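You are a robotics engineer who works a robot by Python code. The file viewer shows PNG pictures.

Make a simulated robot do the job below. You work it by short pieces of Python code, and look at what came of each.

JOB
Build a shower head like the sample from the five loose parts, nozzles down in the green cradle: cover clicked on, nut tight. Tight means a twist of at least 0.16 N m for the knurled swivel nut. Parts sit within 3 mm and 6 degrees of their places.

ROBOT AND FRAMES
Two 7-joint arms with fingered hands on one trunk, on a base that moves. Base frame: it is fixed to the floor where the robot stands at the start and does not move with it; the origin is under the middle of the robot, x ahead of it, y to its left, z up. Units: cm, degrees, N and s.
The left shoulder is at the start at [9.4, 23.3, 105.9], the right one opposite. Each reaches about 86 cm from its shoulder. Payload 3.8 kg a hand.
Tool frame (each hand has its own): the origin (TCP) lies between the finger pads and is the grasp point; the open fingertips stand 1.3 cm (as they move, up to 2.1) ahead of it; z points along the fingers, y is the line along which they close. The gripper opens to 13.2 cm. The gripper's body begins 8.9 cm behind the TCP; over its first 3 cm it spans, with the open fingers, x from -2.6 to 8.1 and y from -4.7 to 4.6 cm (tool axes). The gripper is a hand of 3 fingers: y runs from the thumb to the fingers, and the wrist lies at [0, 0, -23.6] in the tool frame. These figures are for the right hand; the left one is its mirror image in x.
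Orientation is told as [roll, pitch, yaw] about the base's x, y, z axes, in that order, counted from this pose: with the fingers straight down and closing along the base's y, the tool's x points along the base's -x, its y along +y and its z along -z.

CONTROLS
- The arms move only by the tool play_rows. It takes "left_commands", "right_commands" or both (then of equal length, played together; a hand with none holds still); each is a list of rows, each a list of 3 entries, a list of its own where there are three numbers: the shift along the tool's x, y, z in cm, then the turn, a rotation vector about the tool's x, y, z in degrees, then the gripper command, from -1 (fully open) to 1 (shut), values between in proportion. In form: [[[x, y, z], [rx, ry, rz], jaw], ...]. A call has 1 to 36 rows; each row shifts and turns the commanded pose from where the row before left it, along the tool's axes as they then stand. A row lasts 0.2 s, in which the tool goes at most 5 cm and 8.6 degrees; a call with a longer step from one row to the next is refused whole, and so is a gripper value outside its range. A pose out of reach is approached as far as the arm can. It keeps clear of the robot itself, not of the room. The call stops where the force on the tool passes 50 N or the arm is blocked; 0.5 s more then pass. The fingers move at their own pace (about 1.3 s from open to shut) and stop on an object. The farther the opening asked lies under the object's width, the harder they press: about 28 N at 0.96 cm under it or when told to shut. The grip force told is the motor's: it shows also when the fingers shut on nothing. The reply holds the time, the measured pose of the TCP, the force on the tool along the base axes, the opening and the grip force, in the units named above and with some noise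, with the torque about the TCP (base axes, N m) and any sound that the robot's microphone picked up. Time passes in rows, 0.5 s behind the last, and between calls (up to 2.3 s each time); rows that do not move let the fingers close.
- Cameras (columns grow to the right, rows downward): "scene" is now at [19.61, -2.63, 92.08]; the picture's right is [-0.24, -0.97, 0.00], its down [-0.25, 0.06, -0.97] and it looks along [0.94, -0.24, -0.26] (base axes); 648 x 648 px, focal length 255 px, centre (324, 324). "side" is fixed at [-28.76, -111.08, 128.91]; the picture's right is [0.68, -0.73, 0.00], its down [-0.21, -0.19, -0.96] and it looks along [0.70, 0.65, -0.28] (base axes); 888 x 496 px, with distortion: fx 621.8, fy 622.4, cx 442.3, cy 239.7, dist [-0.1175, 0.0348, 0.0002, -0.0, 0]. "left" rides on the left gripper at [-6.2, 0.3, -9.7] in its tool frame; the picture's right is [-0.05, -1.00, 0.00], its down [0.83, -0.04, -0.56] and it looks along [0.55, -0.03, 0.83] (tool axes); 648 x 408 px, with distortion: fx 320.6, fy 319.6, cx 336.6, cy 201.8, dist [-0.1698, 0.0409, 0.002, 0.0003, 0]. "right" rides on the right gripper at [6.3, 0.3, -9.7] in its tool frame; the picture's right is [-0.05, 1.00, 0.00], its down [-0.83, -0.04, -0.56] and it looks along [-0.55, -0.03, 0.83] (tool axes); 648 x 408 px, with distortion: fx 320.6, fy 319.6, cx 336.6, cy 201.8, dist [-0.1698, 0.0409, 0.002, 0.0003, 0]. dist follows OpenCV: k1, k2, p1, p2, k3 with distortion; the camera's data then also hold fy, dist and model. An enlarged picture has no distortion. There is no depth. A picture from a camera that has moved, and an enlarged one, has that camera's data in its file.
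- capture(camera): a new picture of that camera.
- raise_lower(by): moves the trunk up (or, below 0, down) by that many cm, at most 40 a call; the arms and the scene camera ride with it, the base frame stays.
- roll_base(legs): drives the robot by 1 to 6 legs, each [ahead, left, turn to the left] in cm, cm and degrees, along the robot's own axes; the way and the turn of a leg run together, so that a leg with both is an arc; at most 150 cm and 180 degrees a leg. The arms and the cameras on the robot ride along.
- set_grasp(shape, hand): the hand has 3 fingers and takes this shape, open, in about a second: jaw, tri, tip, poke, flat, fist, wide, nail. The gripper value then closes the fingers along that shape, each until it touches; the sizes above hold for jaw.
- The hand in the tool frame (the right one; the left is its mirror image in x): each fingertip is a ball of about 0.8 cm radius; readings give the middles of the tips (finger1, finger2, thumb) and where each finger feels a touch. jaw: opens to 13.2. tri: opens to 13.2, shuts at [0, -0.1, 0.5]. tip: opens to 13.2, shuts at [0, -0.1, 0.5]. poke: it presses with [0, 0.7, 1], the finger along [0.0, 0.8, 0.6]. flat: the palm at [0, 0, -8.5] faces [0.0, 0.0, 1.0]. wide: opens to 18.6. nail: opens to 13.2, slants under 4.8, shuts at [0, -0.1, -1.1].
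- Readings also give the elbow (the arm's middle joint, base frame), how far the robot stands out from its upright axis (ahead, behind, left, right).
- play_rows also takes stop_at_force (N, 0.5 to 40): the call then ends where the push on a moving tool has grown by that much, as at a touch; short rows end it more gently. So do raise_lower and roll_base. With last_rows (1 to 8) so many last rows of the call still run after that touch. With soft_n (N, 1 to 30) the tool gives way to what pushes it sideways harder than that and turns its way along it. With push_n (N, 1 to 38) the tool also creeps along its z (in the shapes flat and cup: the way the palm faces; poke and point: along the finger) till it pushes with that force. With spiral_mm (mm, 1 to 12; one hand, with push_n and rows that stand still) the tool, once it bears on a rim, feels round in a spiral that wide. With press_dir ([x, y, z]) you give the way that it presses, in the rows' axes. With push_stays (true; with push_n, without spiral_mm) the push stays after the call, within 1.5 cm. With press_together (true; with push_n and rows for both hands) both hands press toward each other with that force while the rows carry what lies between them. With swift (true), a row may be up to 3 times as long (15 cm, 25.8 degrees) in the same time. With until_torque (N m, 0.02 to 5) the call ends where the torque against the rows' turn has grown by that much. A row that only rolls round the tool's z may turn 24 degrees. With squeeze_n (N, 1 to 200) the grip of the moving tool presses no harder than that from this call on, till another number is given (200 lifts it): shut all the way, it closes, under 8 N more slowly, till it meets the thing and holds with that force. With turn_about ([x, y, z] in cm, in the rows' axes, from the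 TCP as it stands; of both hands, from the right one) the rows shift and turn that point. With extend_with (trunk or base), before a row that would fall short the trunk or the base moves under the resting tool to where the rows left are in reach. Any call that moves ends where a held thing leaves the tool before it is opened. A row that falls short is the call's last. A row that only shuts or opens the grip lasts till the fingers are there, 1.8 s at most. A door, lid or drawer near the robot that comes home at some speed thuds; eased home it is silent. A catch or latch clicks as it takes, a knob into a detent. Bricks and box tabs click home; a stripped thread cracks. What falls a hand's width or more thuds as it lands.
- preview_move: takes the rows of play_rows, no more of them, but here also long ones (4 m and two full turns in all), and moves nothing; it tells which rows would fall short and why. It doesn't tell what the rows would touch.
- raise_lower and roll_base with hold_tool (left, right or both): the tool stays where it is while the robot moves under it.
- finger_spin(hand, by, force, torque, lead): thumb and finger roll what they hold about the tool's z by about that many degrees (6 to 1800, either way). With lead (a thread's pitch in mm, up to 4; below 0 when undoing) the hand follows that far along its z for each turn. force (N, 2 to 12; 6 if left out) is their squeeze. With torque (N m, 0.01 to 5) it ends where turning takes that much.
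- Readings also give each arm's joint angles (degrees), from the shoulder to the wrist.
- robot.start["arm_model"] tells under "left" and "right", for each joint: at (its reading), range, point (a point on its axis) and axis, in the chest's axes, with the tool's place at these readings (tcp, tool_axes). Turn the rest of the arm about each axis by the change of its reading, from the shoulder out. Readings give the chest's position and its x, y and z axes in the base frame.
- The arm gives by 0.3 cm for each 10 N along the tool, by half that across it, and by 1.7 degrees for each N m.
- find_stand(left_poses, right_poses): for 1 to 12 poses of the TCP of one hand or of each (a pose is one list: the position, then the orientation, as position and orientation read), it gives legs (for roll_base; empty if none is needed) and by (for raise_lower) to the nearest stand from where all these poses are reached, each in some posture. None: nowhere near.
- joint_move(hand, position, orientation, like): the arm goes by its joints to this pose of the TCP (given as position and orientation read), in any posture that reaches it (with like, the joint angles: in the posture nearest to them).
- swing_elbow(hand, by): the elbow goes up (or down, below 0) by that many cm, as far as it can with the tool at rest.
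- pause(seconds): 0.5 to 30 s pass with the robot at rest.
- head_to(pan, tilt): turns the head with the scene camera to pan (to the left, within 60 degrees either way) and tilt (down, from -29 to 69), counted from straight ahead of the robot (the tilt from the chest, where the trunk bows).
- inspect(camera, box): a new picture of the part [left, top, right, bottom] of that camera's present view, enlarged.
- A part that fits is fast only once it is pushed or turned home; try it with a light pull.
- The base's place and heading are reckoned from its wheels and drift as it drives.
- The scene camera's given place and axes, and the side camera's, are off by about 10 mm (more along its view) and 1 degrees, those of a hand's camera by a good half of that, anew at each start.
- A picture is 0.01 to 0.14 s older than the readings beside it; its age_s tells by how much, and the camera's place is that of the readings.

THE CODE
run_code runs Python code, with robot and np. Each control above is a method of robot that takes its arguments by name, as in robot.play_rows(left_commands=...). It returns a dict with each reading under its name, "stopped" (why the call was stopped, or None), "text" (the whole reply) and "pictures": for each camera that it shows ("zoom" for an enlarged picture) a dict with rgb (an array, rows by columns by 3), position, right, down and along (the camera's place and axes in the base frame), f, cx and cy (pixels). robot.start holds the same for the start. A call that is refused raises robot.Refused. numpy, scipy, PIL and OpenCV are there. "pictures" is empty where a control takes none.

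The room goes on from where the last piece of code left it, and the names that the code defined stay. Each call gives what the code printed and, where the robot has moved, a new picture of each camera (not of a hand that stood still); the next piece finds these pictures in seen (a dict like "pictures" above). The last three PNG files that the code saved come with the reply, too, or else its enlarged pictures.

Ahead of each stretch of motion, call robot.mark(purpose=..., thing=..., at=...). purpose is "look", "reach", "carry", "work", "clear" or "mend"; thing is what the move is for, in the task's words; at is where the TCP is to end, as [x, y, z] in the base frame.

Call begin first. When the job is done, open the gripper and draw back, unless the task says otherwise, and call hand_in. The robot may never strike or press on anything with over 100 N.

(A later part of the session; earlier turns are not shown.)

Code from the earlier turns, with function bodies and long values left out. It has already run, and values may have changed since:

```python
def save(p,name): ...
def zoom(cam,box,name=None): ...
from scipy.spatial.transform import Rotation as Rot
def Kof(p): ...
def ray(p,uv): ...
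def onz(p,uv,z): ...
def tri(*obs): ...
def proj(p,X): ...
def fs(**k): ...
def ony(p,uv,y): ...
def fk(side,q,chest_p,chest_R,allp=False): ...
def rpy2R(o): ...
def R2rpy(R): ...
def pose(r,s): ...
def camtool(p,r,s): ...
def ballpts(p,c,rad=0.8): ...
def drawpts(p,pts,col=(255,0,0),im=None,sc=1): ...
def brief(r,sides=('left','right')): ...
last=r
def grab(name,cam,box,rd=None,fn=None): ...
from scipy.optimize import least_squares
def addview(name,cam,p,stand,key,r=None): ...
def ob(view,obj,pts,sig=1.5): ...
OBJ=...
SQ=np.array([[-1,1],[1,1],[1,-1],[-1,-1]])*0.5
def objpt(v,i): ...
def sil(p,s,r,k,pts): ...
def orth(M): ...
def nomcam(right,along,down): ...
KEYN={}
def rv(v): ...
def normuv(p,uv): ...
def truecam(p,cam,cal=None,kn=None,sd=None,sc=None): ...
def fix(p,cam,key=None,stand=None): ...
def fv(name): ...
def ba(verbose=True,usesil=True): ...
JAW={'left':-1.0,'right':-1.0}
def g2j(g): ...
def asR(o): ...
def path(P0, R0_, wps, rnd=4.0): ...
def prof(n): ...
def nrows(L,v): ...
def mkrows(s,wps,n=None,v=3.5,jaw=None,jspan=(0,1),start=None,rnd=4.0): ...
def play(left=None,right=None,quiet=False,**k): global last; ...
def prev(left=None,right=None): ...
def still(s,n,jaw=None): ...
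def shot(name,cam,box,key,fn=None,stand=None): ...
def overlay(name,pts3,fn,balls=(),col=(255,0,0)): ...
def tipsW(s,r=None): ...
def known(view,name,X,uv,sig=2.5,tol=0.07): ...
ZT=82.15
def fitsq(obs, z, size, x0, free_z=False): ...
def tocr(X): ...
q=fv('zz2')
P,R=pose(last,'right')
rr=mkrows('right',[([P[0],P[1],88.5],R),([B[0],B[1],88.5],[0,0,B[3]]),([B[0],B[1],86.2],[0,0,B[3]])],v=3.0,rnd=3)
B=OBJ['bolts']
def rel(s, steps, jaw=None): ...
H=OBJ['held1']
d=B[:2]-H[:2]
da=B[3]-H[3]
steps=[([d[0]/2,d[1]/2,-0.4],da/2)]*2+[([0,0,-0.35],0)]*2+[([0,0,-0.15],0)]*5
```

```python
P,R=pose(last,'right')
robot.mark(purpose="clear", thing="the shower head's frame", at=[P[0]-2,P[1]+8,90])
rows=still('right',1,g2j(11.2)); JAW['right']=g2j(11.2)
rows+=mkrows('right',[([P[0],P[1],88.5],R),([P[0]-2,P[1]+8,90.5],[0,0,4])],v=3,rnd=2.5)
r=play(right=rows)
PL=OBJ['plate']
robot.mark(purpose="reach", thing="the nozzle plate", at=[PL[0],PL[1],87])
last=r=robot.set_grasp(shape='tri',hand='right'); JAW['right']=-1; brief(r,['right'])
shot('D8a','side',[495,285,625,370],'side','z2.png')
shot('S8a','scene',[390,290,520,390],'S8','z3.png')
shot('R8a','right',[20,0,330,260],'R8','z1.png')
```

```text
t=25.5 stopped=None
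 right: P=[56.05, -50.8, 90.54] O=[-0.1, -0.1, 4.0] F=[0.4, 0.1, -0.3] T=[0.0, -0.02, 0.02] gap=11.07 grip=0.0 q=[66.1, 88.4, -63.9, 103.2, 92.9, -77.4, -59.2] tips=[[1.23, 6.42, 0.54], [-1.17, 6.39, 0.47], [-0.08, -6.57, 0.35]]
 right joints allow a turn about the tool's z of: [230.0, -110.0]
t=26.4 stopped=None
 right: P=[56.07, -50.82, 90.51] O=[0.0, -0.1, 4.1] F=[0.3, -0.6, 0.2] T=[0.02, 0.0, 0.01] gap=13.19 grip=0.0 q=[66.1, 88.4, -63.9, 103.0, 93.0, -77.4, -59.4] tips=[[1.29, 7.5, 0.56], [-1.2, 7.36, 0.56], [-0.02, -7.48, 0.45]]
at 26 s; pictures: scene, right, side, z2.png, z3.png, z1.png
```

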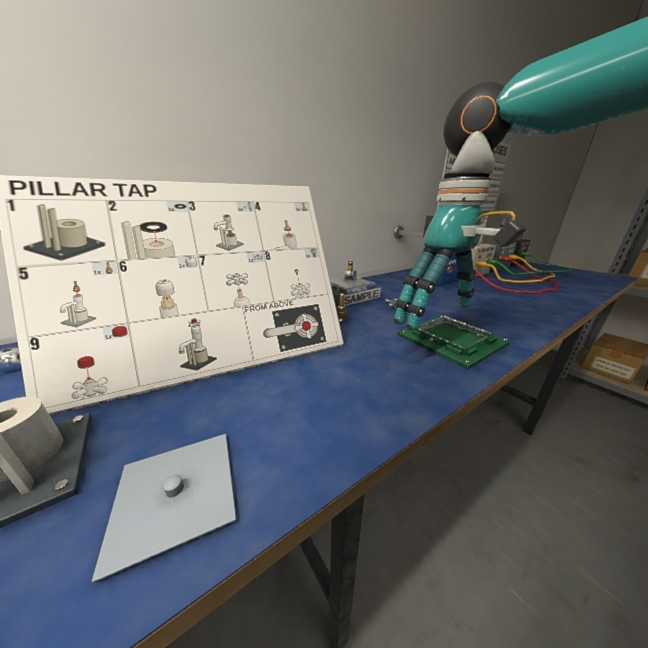

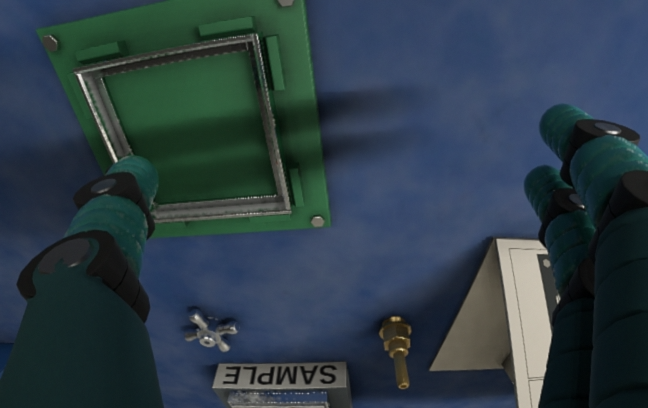

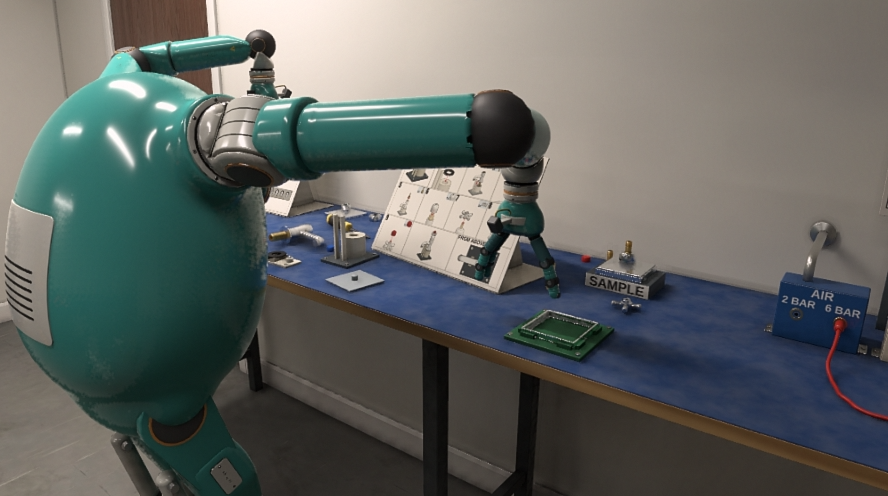

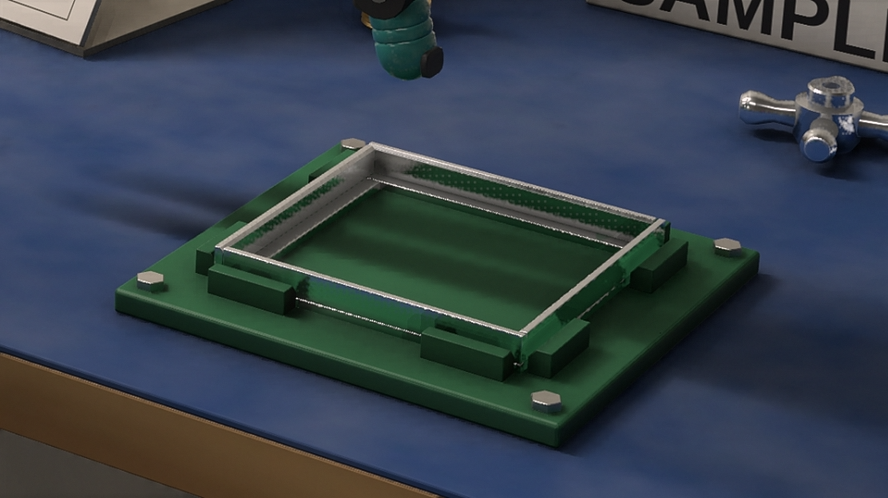

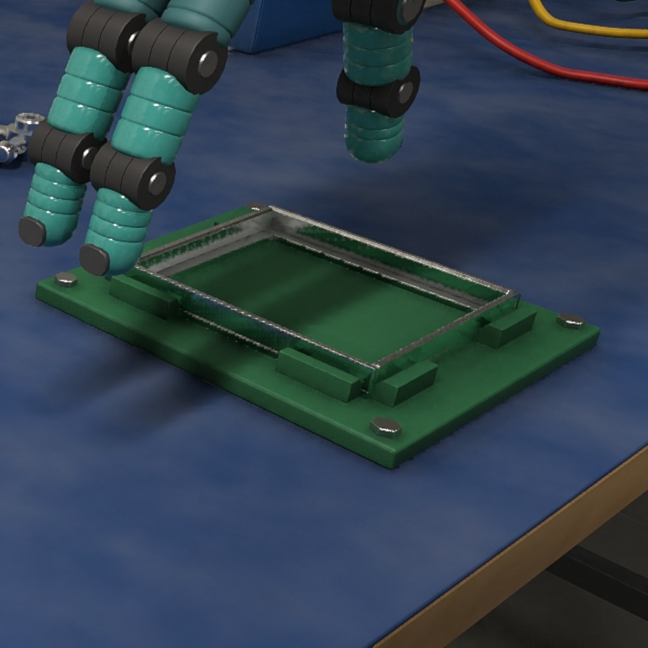

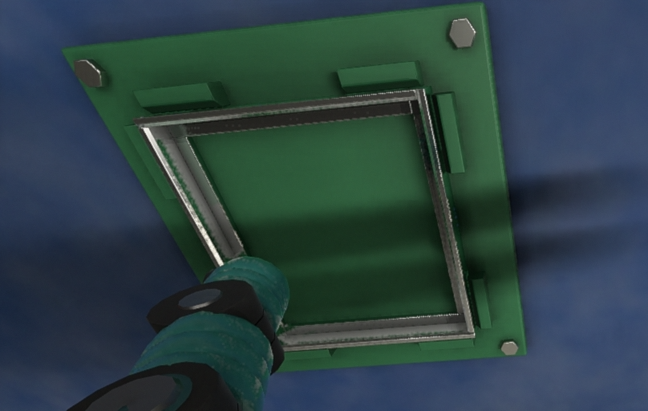

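```python
OBJ['seat']=[57.9,-58.9,84.05,5.9,9.95]
ob('D8a','seat',[(215,248),(373,142),(667,220),(523,336)])
ob('S8a','seat',[(374,370),None,(271,206),(519,292)],2)
ob('R8a','seat',[(425,89),(474,337),None,(137,119)],2)
ob('R8a','bolts',[(461,33),(509,348),None,(88,73)])
ba(False); print(OBJ['seat'],OBJ['bolts'],OBJ['plate'])
PL=OBJ['plate']
q=fv('S2a'); print('knob edges',onz(q,(319,262),83.5),onz(q,(381,232),83.5))
rr=mkrows('right',[([PL[0],PL[1]-3,90],[0,0,PL[3]]),([PL[0],PL[1],86.3],[0,0,PL[3]])],v=3.8,jaw=g2j(3.0),jspan=(0,0.7),rnd=4)
r=play(right=rr)
kn=np.array([PL[0],PL[1],83.6])
shot('R9','right',None,'R9'); overlay('R9',[objpt(PL,i) for i in range(4)]+[kn],'z1.png',tipsW('right'))
shot('S9a','scene',[70,400,260,590],'S9'); overlay('S9a',[objpt(PL,i) for i in range(4)]+[kn],'z2.png',tipsW('right'))
```

```text
[ 57.99 -58.9   83.97   5.96   9.96] [ 57.95 -58.95  83.09   5.92  12.77] [ 50.44 -12.15  82.55  -4.5    9.15]
knob edges [ 50.4  -11.47  83.5 ] [ 50.53 -12.85  83.5 ]
t=29.6 stopped=None
 right: P=[50.43, -12.01, 86.43] O=[-0.2, 0.0, -4.6] F=[0.1, 0.1, 0.0] T=[-0.02, -0.01, -0.01] gap=3.0 grip=0.1 q=[82.8, 34.6, -73.2, 103.0, 77.9, -87.8, 3.0] tips=[[1.2, 2.42, 0.57], [-1.17, 2.25, 0.55], [0.0, -2.44, 0.4]]
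 right joints allow a turn about the tool's z of: [180.0, -170.0]
at 30 s; pictures: scene, right, side, z1.png, z2.png
```

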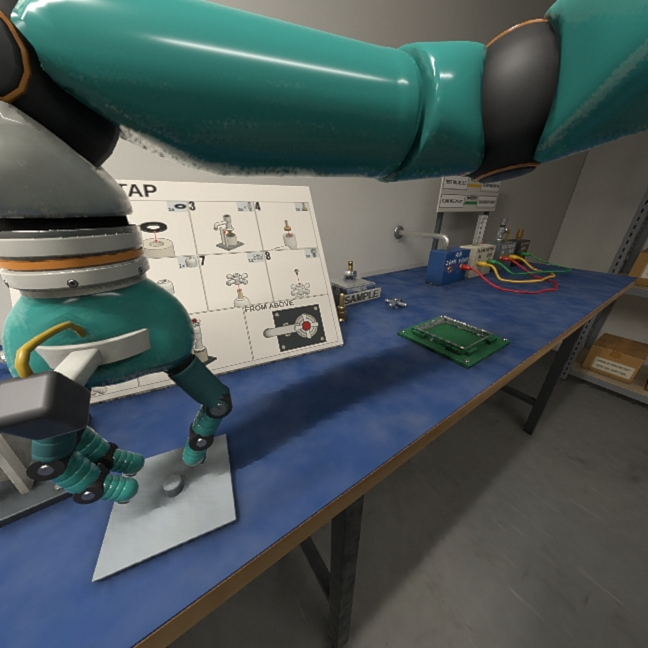

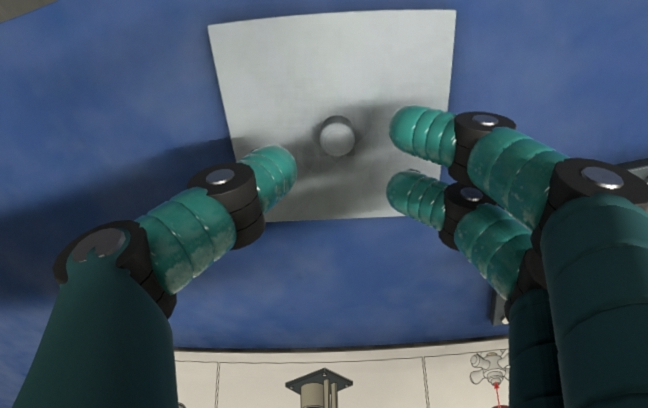

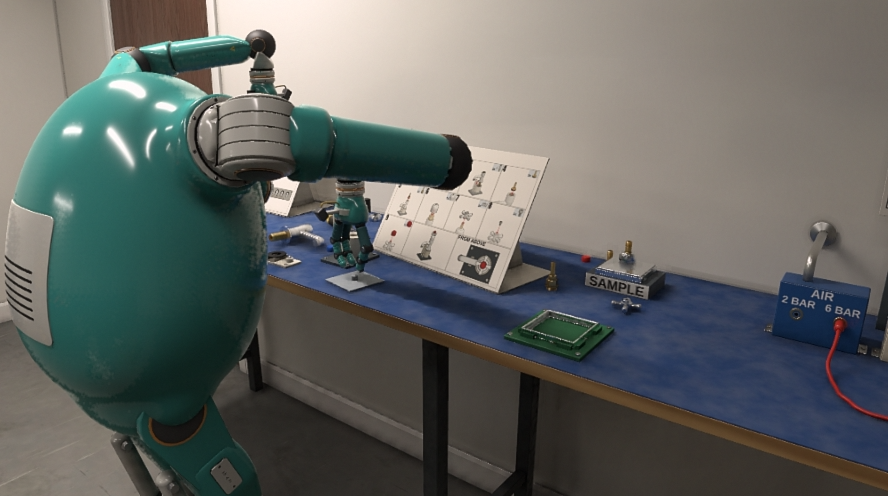

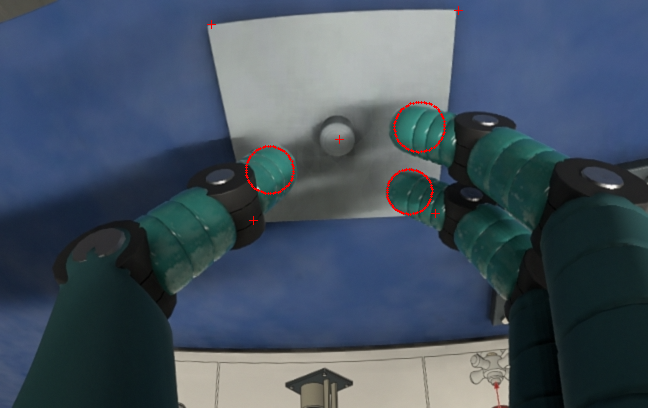

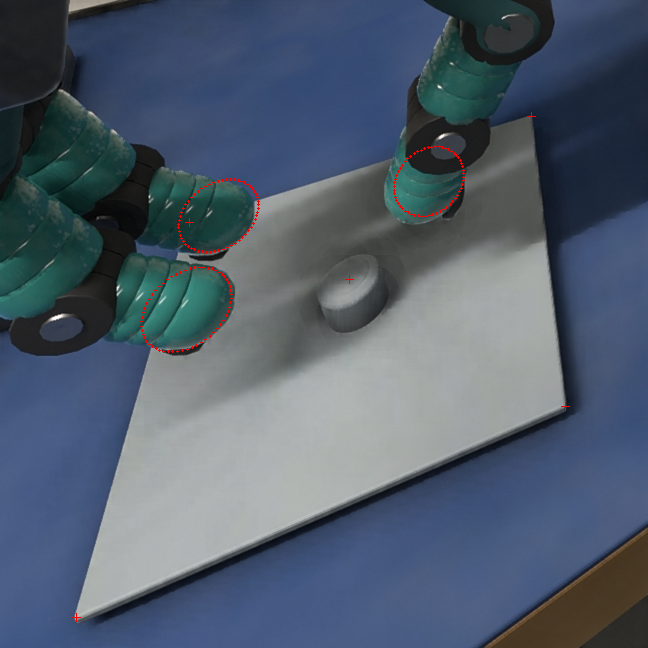

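```python
shot('D9a','side',[315,240,395,295],'side'); overlay('D9a',[objpt(PL,i) for i in range(4)]+[kn],'z2.png',tipsW('right'))
shot('R9a','right',[230,80,470,240],'R9','z1.png')
```

```text
at 30 s; pictures: z2.png, z1.png
```

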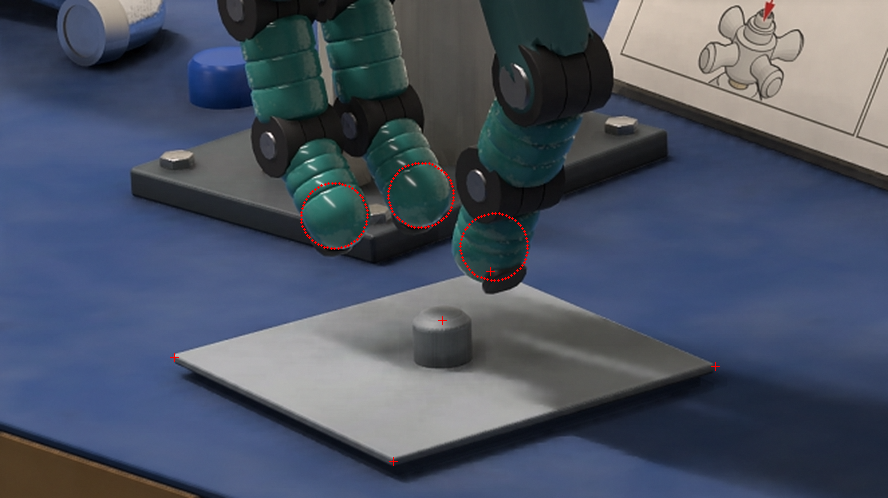

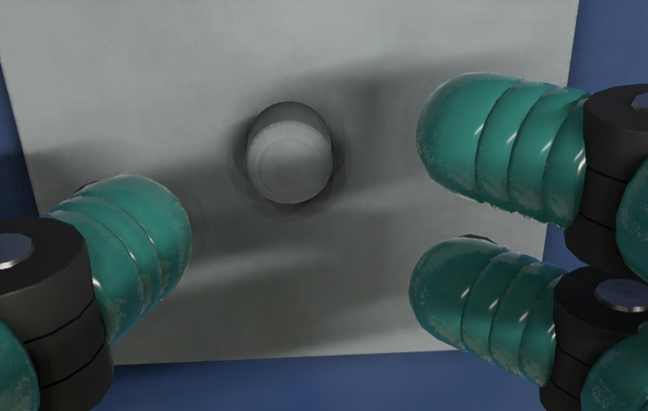

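```python
robot.mark(purpose="reach", thing="the nozzle plate", at=[PL[0],PL[1],83.9])
P,R=pose(last,'right')
d=np.array([PL[0],PL[1]+0.05])-P[:2]
steps=[([d[0]/2,d[1]/2,-0.45],0)]*2+[([0,0,-0.45],0)]*2+[([0,0,-0.2],0)]*1+[([0,0,-0.11],0)]*5
r=play(right=rel('right',steps,jaw=g2j(2.3)),stop_at_force=2.5)
shot('D10a','side',[315,245,395,295],'side','z2.png')
shot('R10a','right',[230,80,470,240],'R10','z1.png')
```

```text
t=32.3 stopped=stopped in row 10 (right hand): the force on the tool changed by as much as was asked; the commanded pose now lies on the row's line, as far along as the tool got
 right: P=[50.46, -12.08, 84.18] O=[-0.1, 0.0, -4.5] F=[0.7, -0.1, 0.6] T=[-0.01, 0.01, 0.02] gap=2.34 grip=0.1 q=[80.8, 33.9, -74.6, 101.9, 75.5, -86.0, 2.4] tips=[[1.13, 1.9, 0.52], [-1.2, 1.86, 0.53], [-0.07, -2.03, 0.35]]
 right_touch: [-, -, [-0.08, -2.34, 1.53]] | right joints allow a turn about the tool's z of: [180.0, -170.0] | stopped in row 10 (right hand): the force on the tool changed by as much as was asked; the commanded pose now lies on the row's line, as far along as the tool got
at 32 s; pictures: scene, right, side, z2.png, z1.png
```

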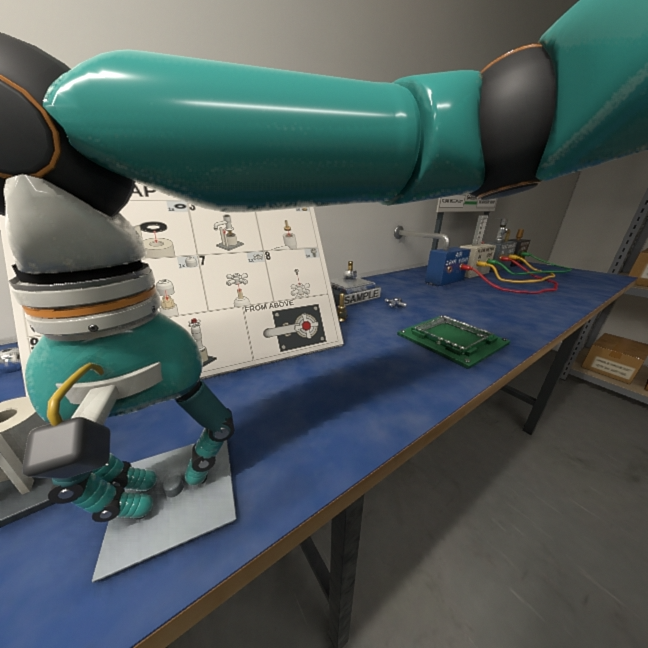

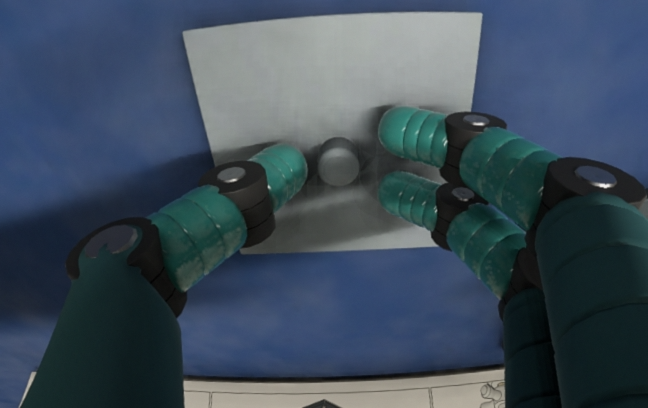

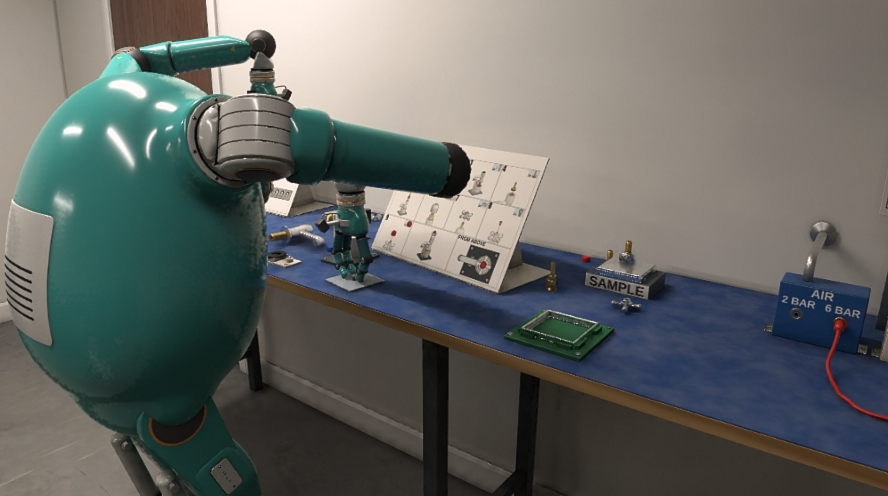

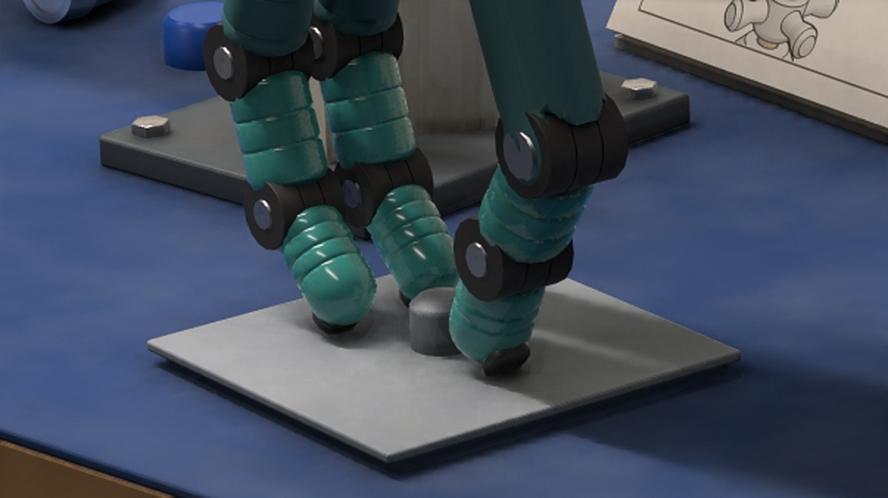

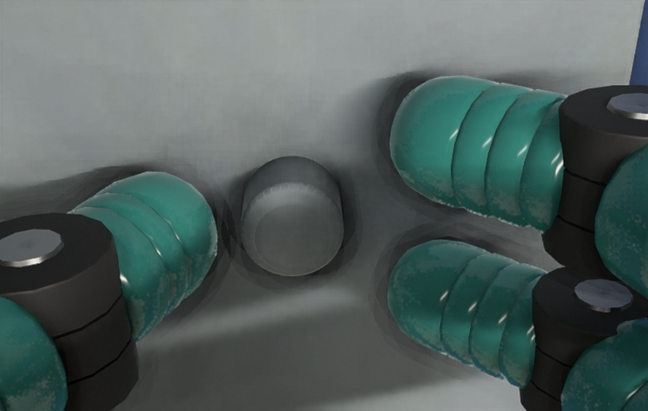

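```python
r=play(right=still('right',2,1.0),squeeze_n=8,push_n=2)
shot('D11a','side',[315,245,395,295],'side','z2.png')
shot('R11a','right',[230,80,470,240],'R11','z1.png')
shot('S11a','scene',[110,440,230,540],'S11','z3.png')
```

```text
t=33.9 stopped=None
 right: P=[50.44, -12.28, 83.94] O=[-0.2, 0.0, -4.5] F=[-0.3, -1.0, 1.2] T=[-0.03, -0.03, -0.05] gap=0.49 grip=7.8 q=[80.7, 33.9, -74.7, 101.9, 75.5, -86.1, 2.4] tips=[[1.19, 0.62, 0.45], [-1.28, 0.79, 0.46], [-0.03, -1.28, 0.39]]
 left_mean force: [-0.01, 0.0, 0.36] | right_mean force: [-0.09, -0.94, 1.2] | right_touch: [[0.62, 0.31, 0.49], [-0.6, 0.48, 0.43], [-0.08, -0.76, 0.68]] | right joints allow a turn about the tool's z of: [180.0, -170.0]
at 34 s; pictures: scene, right, side, z2.png, z1.png, z3.png
```

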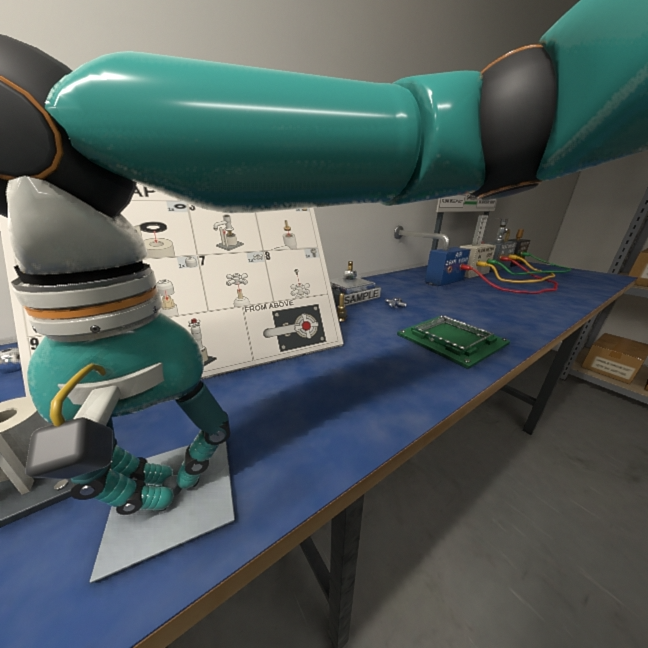

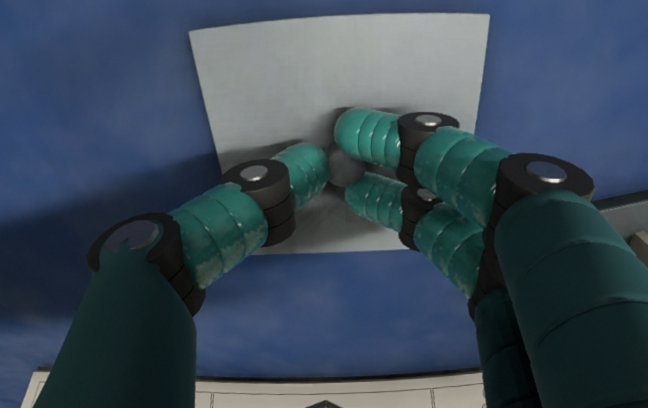

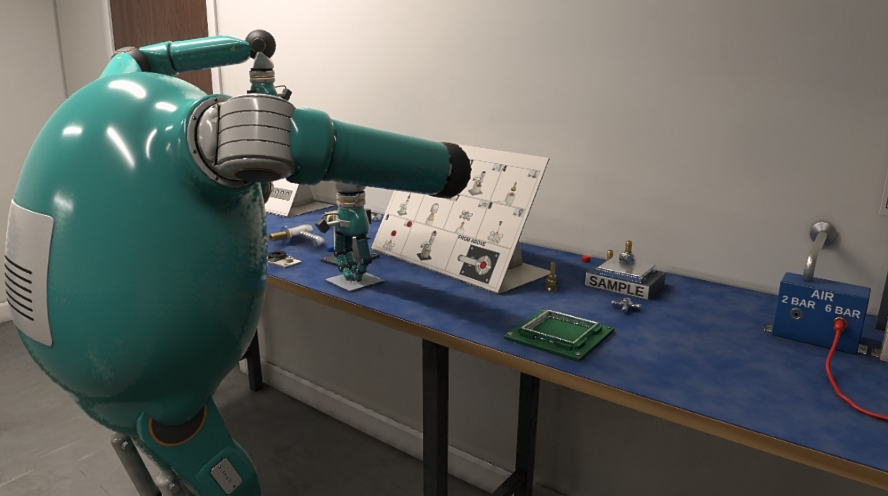

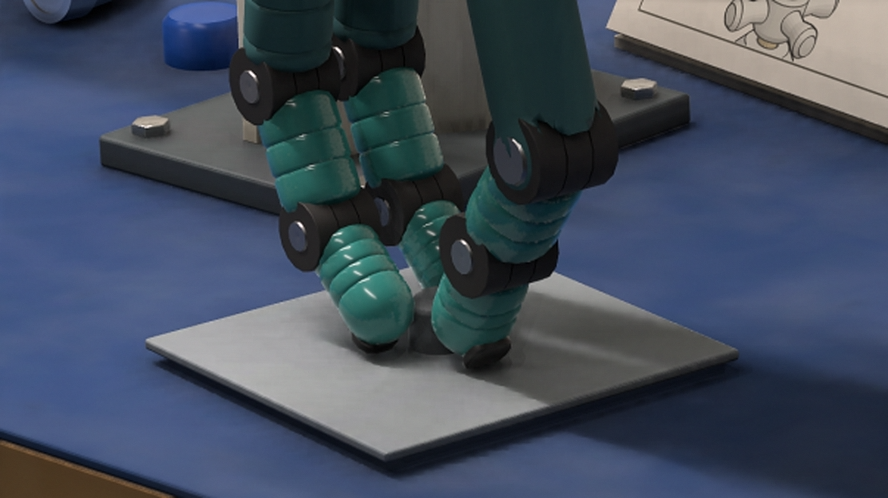

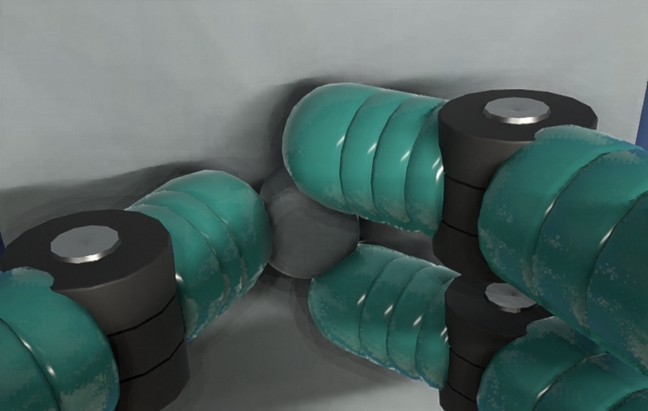

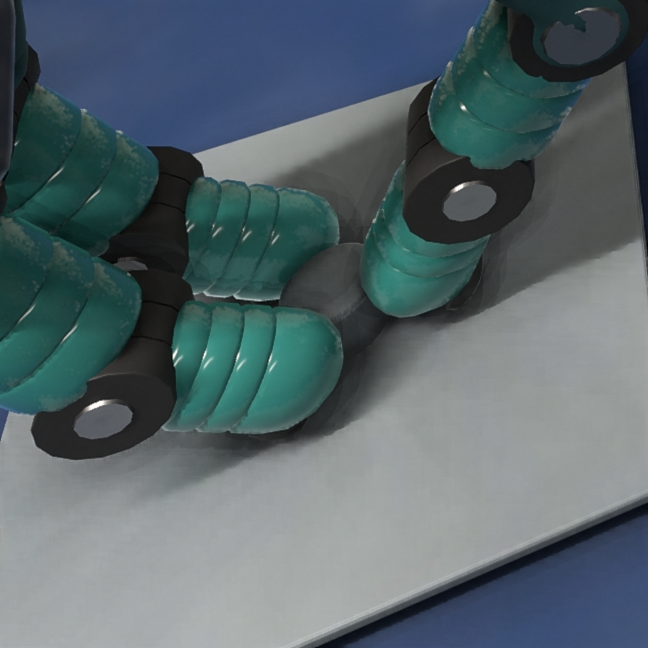

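```python
S=OBJ['seat']
robot.mark(purpose="carry", thing="the nozzle plate", at=[S[0],S[1],84.7])
r=play(right=rel('right',[([0,0,0.3],0),([0,0,0.6],0),([0,0,0.8],0),([0,0,0.8],0)]))
shot('D12a','side',[315,240,395,295],'side','z2.png')
shot('S12a','scene',[60,400,260,600],'S12','z3.png')
```

```text
t=35.2 stopped=None
 right: P=[50.44, -12.15, 86.42] O=[-0.1, 0.0, -4.5] F=[0.2, -0.9, -0.6] T=[0.01, -0.01, 0.04] gap=0.47 grip=8.1 q=[82.5, 34.9, -72.8, 103.4, 77.9, -88.1, 2.9] tips=[[1.19, 0.62, 0.45], [-1.28, 0.79, 0.46], [-0.03, -1.28, 0.39]]
 right_touch: [[0.54, 0.33, 0.47], [-0.6, 0.53, 0.52], [-0.07, -0.62, 0.49]] | right joints allow a turn about the tool's z of: [180.0, -170.0]
at 35 s; pictures: scene, right, side, z2.png, z3.png
```

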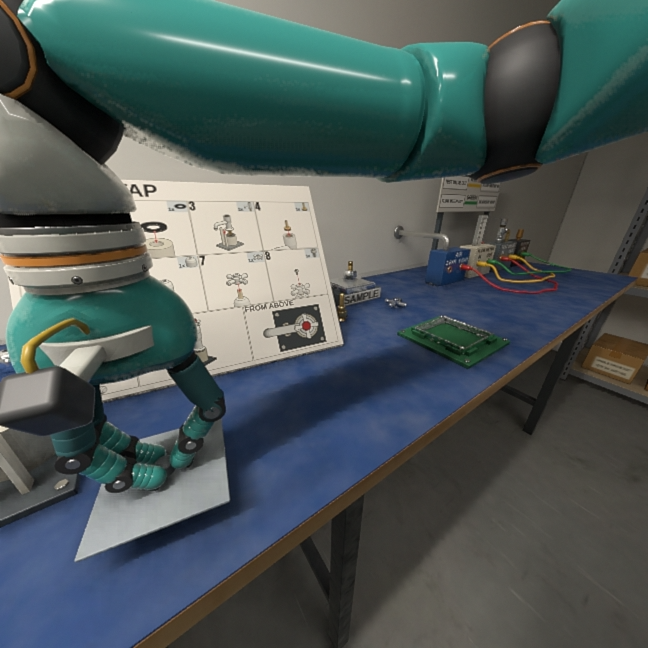

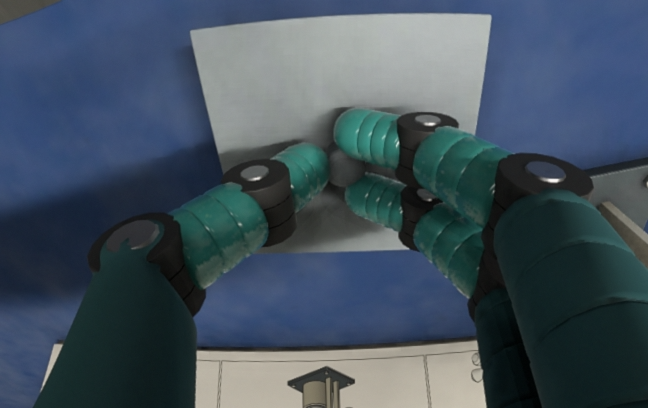

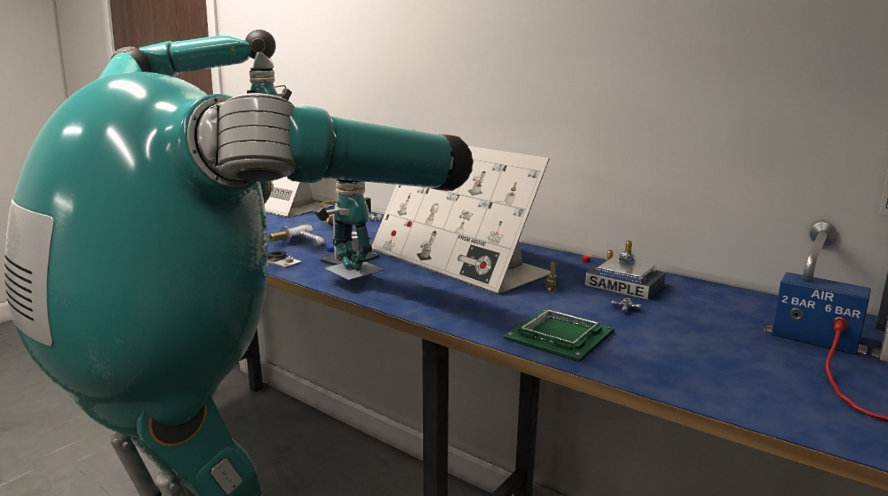

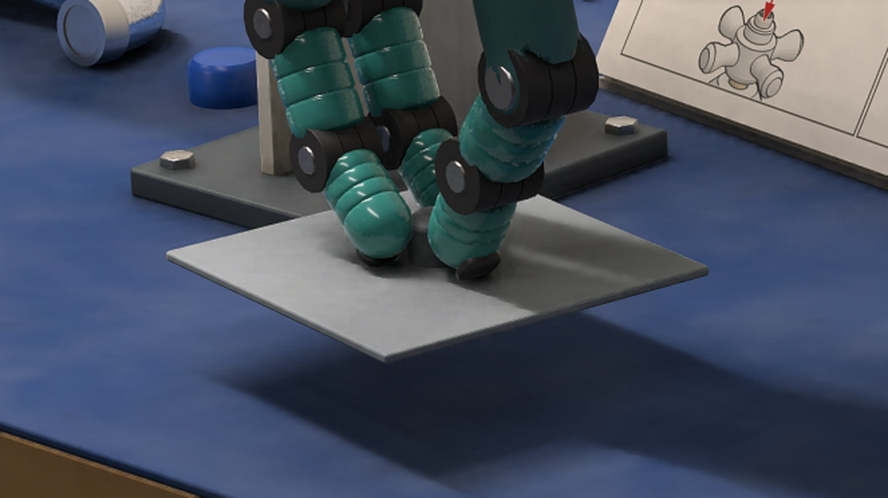

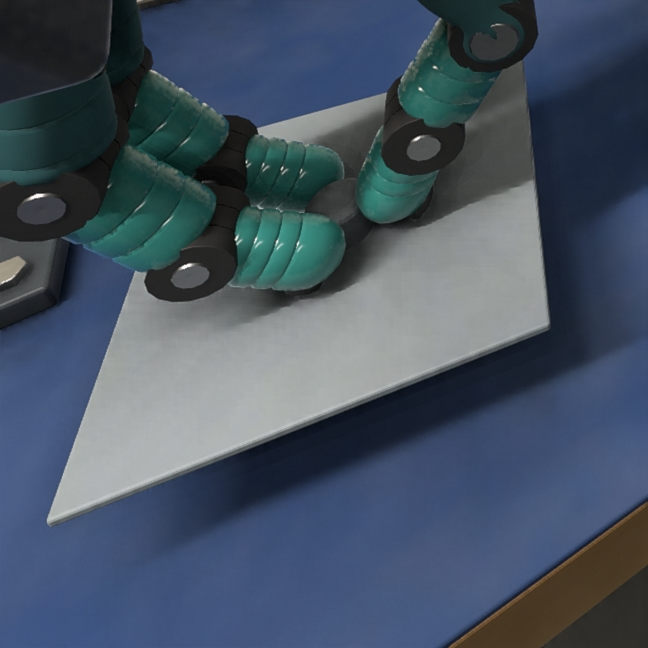

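```python
P,R=pose(last,'right')
rr=mkrows('right',[([P[0]+0.5,P[1]-4,88.5],[0,0,-3.5]),([S[0],S[1]+3,88.5],[0,0,S[3]]),([S[0],S[1]-0.08,86.5],[0,0,S[3]])],v=3.0,rnd=3)
r=play(right=rr)
shot('R13','right',None,'R13','z1.png')
shot('D13a','side',[505,290,615,360],'side','z2.png')
shot('S13a','scene',[400,295,510,375],'S13','z3.png')
```

```text
t=39.6 stopped=None
 right: P=[58.06, -58.93, 86.38] O=[0.2, -0.1, 5.9] F=[0.0, -0.2, -1.1] T=[0.0, 0.0, 0.02] gap=0.44 grip=8.0 q=[61.0, 87.4, -65.5, 87.5, 95.0, -72.1, -77.7] tips=[[1.21, 0.59, 0.51], [-1.28, 0.79, 0.46], [-0.03, -1.28, 0.39]]
 right_touch: [[0.51, 0.38, 0.53], [-0.72, 0.48, 0.52], [-0.09, -0.68, 0.54]] | right joints allow a turn about the tool's z of: [250.0, -90.0]
at 40 s; pictures: scene, right, side, z1.png, z2.png, z3.png
```

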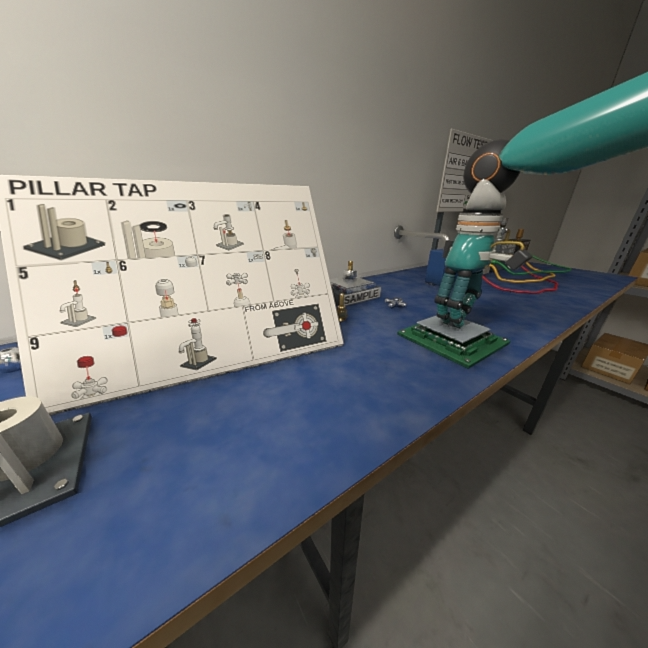

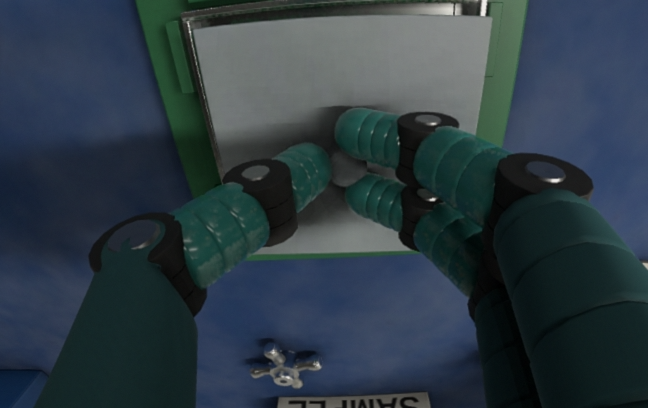

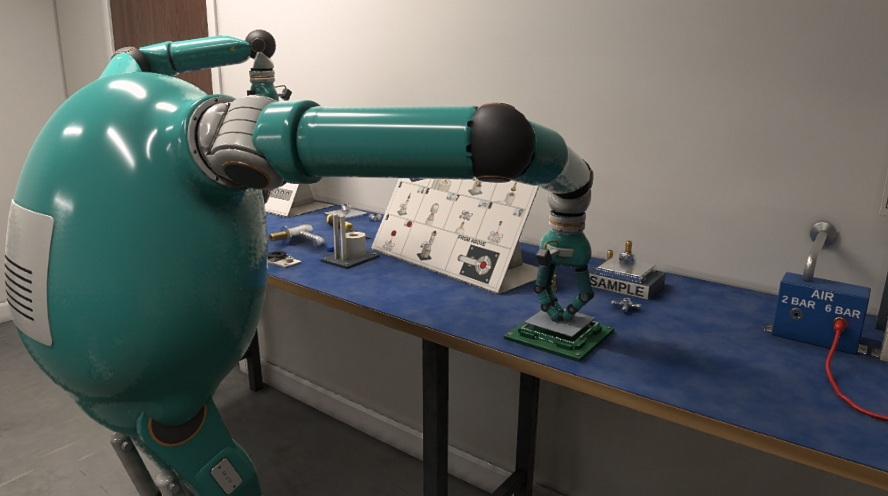

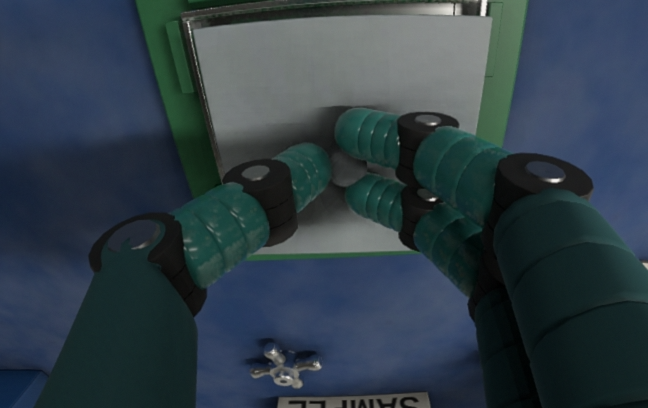

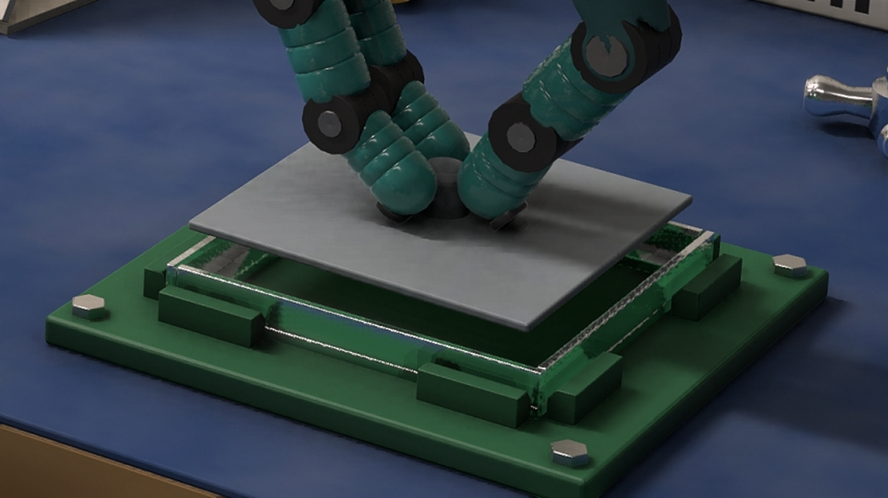

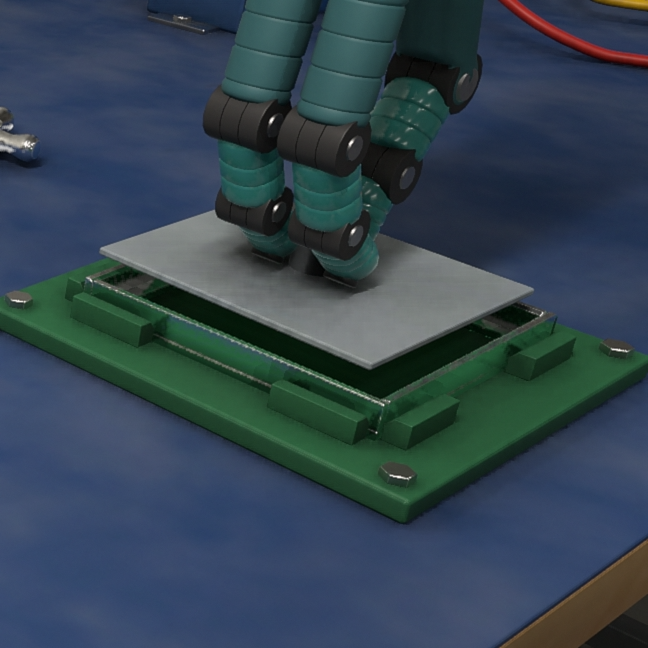

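```python
def fit6(obs,size,x0):
    def pts(x):
        Rm=Rot.from_euler('xyz',x[3:6],degrees=True).as_matrix()
        return np.c_[SQ*size,np.zeros(4)]@Rm.T+x[:3]
    def res(x):
        X=pts(x);R=[]
        for q,us in obs:
            for i,u in enumerate(us):
                if u is not None: R.extend(proj(q,X[i])[0]-np.array(u))
        return R
    s=least_squares(res,np.array(x0,float)); return s.x,np.round(s.fun,1)
OBJ['held2']=[58,-58.9,85,5.9,9.15]
oD=[(189,222),None,(692,196),(527,324)]; oS=[(371,364),(100,250),None,(534,289)]; oR=[(492,17),None,None,(193,29)]
ob('D13a','held2',oD); ob('S13a','held2',oS); ob('R13','held2',oR,1.0)
ob('D13a','seat',[(167,266),None,(720,233),(542,373)]); ob('S13a','seat',[(384,405),(84,279),None,(556,315)],2)
ob('S13a','bolts',[(398,472),(19,298),None,(617,346)],2); ob('R13','seat',[None,None,None,(182,13)],1.0)
ba(False); S=OBJ['seat']; H=OBJ['held2']; print(S,H,KEYN['R13'],KEYN['S13'])
print(fit6([(fv('D13a'),oD),(fv('S13a'),oS),(fv('R13'),oR)],9.17,[58,-58.9,85,0,0,6]))
```

```text
[ 58.   -58.95  83.96   5.96  10.  ] [ 58.14 -58.74  84.91   5.17   9.12] [-0.02  0.03  0.02  0.01  0.01 -0.01] [-0.01 -0.   -0.02  0.01  0.02 -0.01]
(array([ 58.16, -58.73,  84.91,   0.52,  -0.34,   5.33]), array([-1.2, -0.1,  1.5,  0.2,  1.1,  0.3,  0.2,  0.7, -0.8, -0.2,  0.1, -0.4,  1.3, -0.5,  0.4, -0. ]))
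at 40 s; pictures: none, as the robot has not moved
```

```python
d=S[:2]-H[:2]; da=S[3]-5.25
steps=[([d[0]/2,d[1]/2,-0.15],da/2)]*2+[([0,0,-0.3],0)]*3+[([0,0,-0.12],0)]*6
r=play(right=rel('right',steps),stop_at_force=2.5)
shot('D14a','side',[505,290,615,360],'side','z2.png')
shot('S14a','scene',[400,295,510,375],'S14','z3.png')
```

```text
t=42.5 stopped=stopped in row 11 (right hand): the force on the tool changed by as much as was asked; the commanded pose now lies on the row's line, as far along as the tool got
 right: P=[57.66, -59.13, 84.76] O=[0.2, 0.0, 6.4] F=[-0.4, -0.2, -0.2] T=[0.02, -0.01, 0.0] gap=0.44 grip=8.2 q=[59.4, 86.6, -65.8, 86.8, 94.2, -70.3, -78.4] tips=[[1.21, 0.59, 0.51], [-1.28, 0.79, 0.46], [0.02, -1.18, 0.41]]
 right_touch: [[0.48, 0.47, 0.46], [-0.7, 0.55, 0.54], [-0.14, -0.66, 0.54]] | right joints allow a turn about the tool's z of: [250.0, -90.0] | stopped in row 11 (right hand): the force on the tool changed by as much as was asked; the commanded pose now lies on the row's line, as far along as the tool got
at 43 s; pictures: scene, right, side, z2.png, z3.png
```

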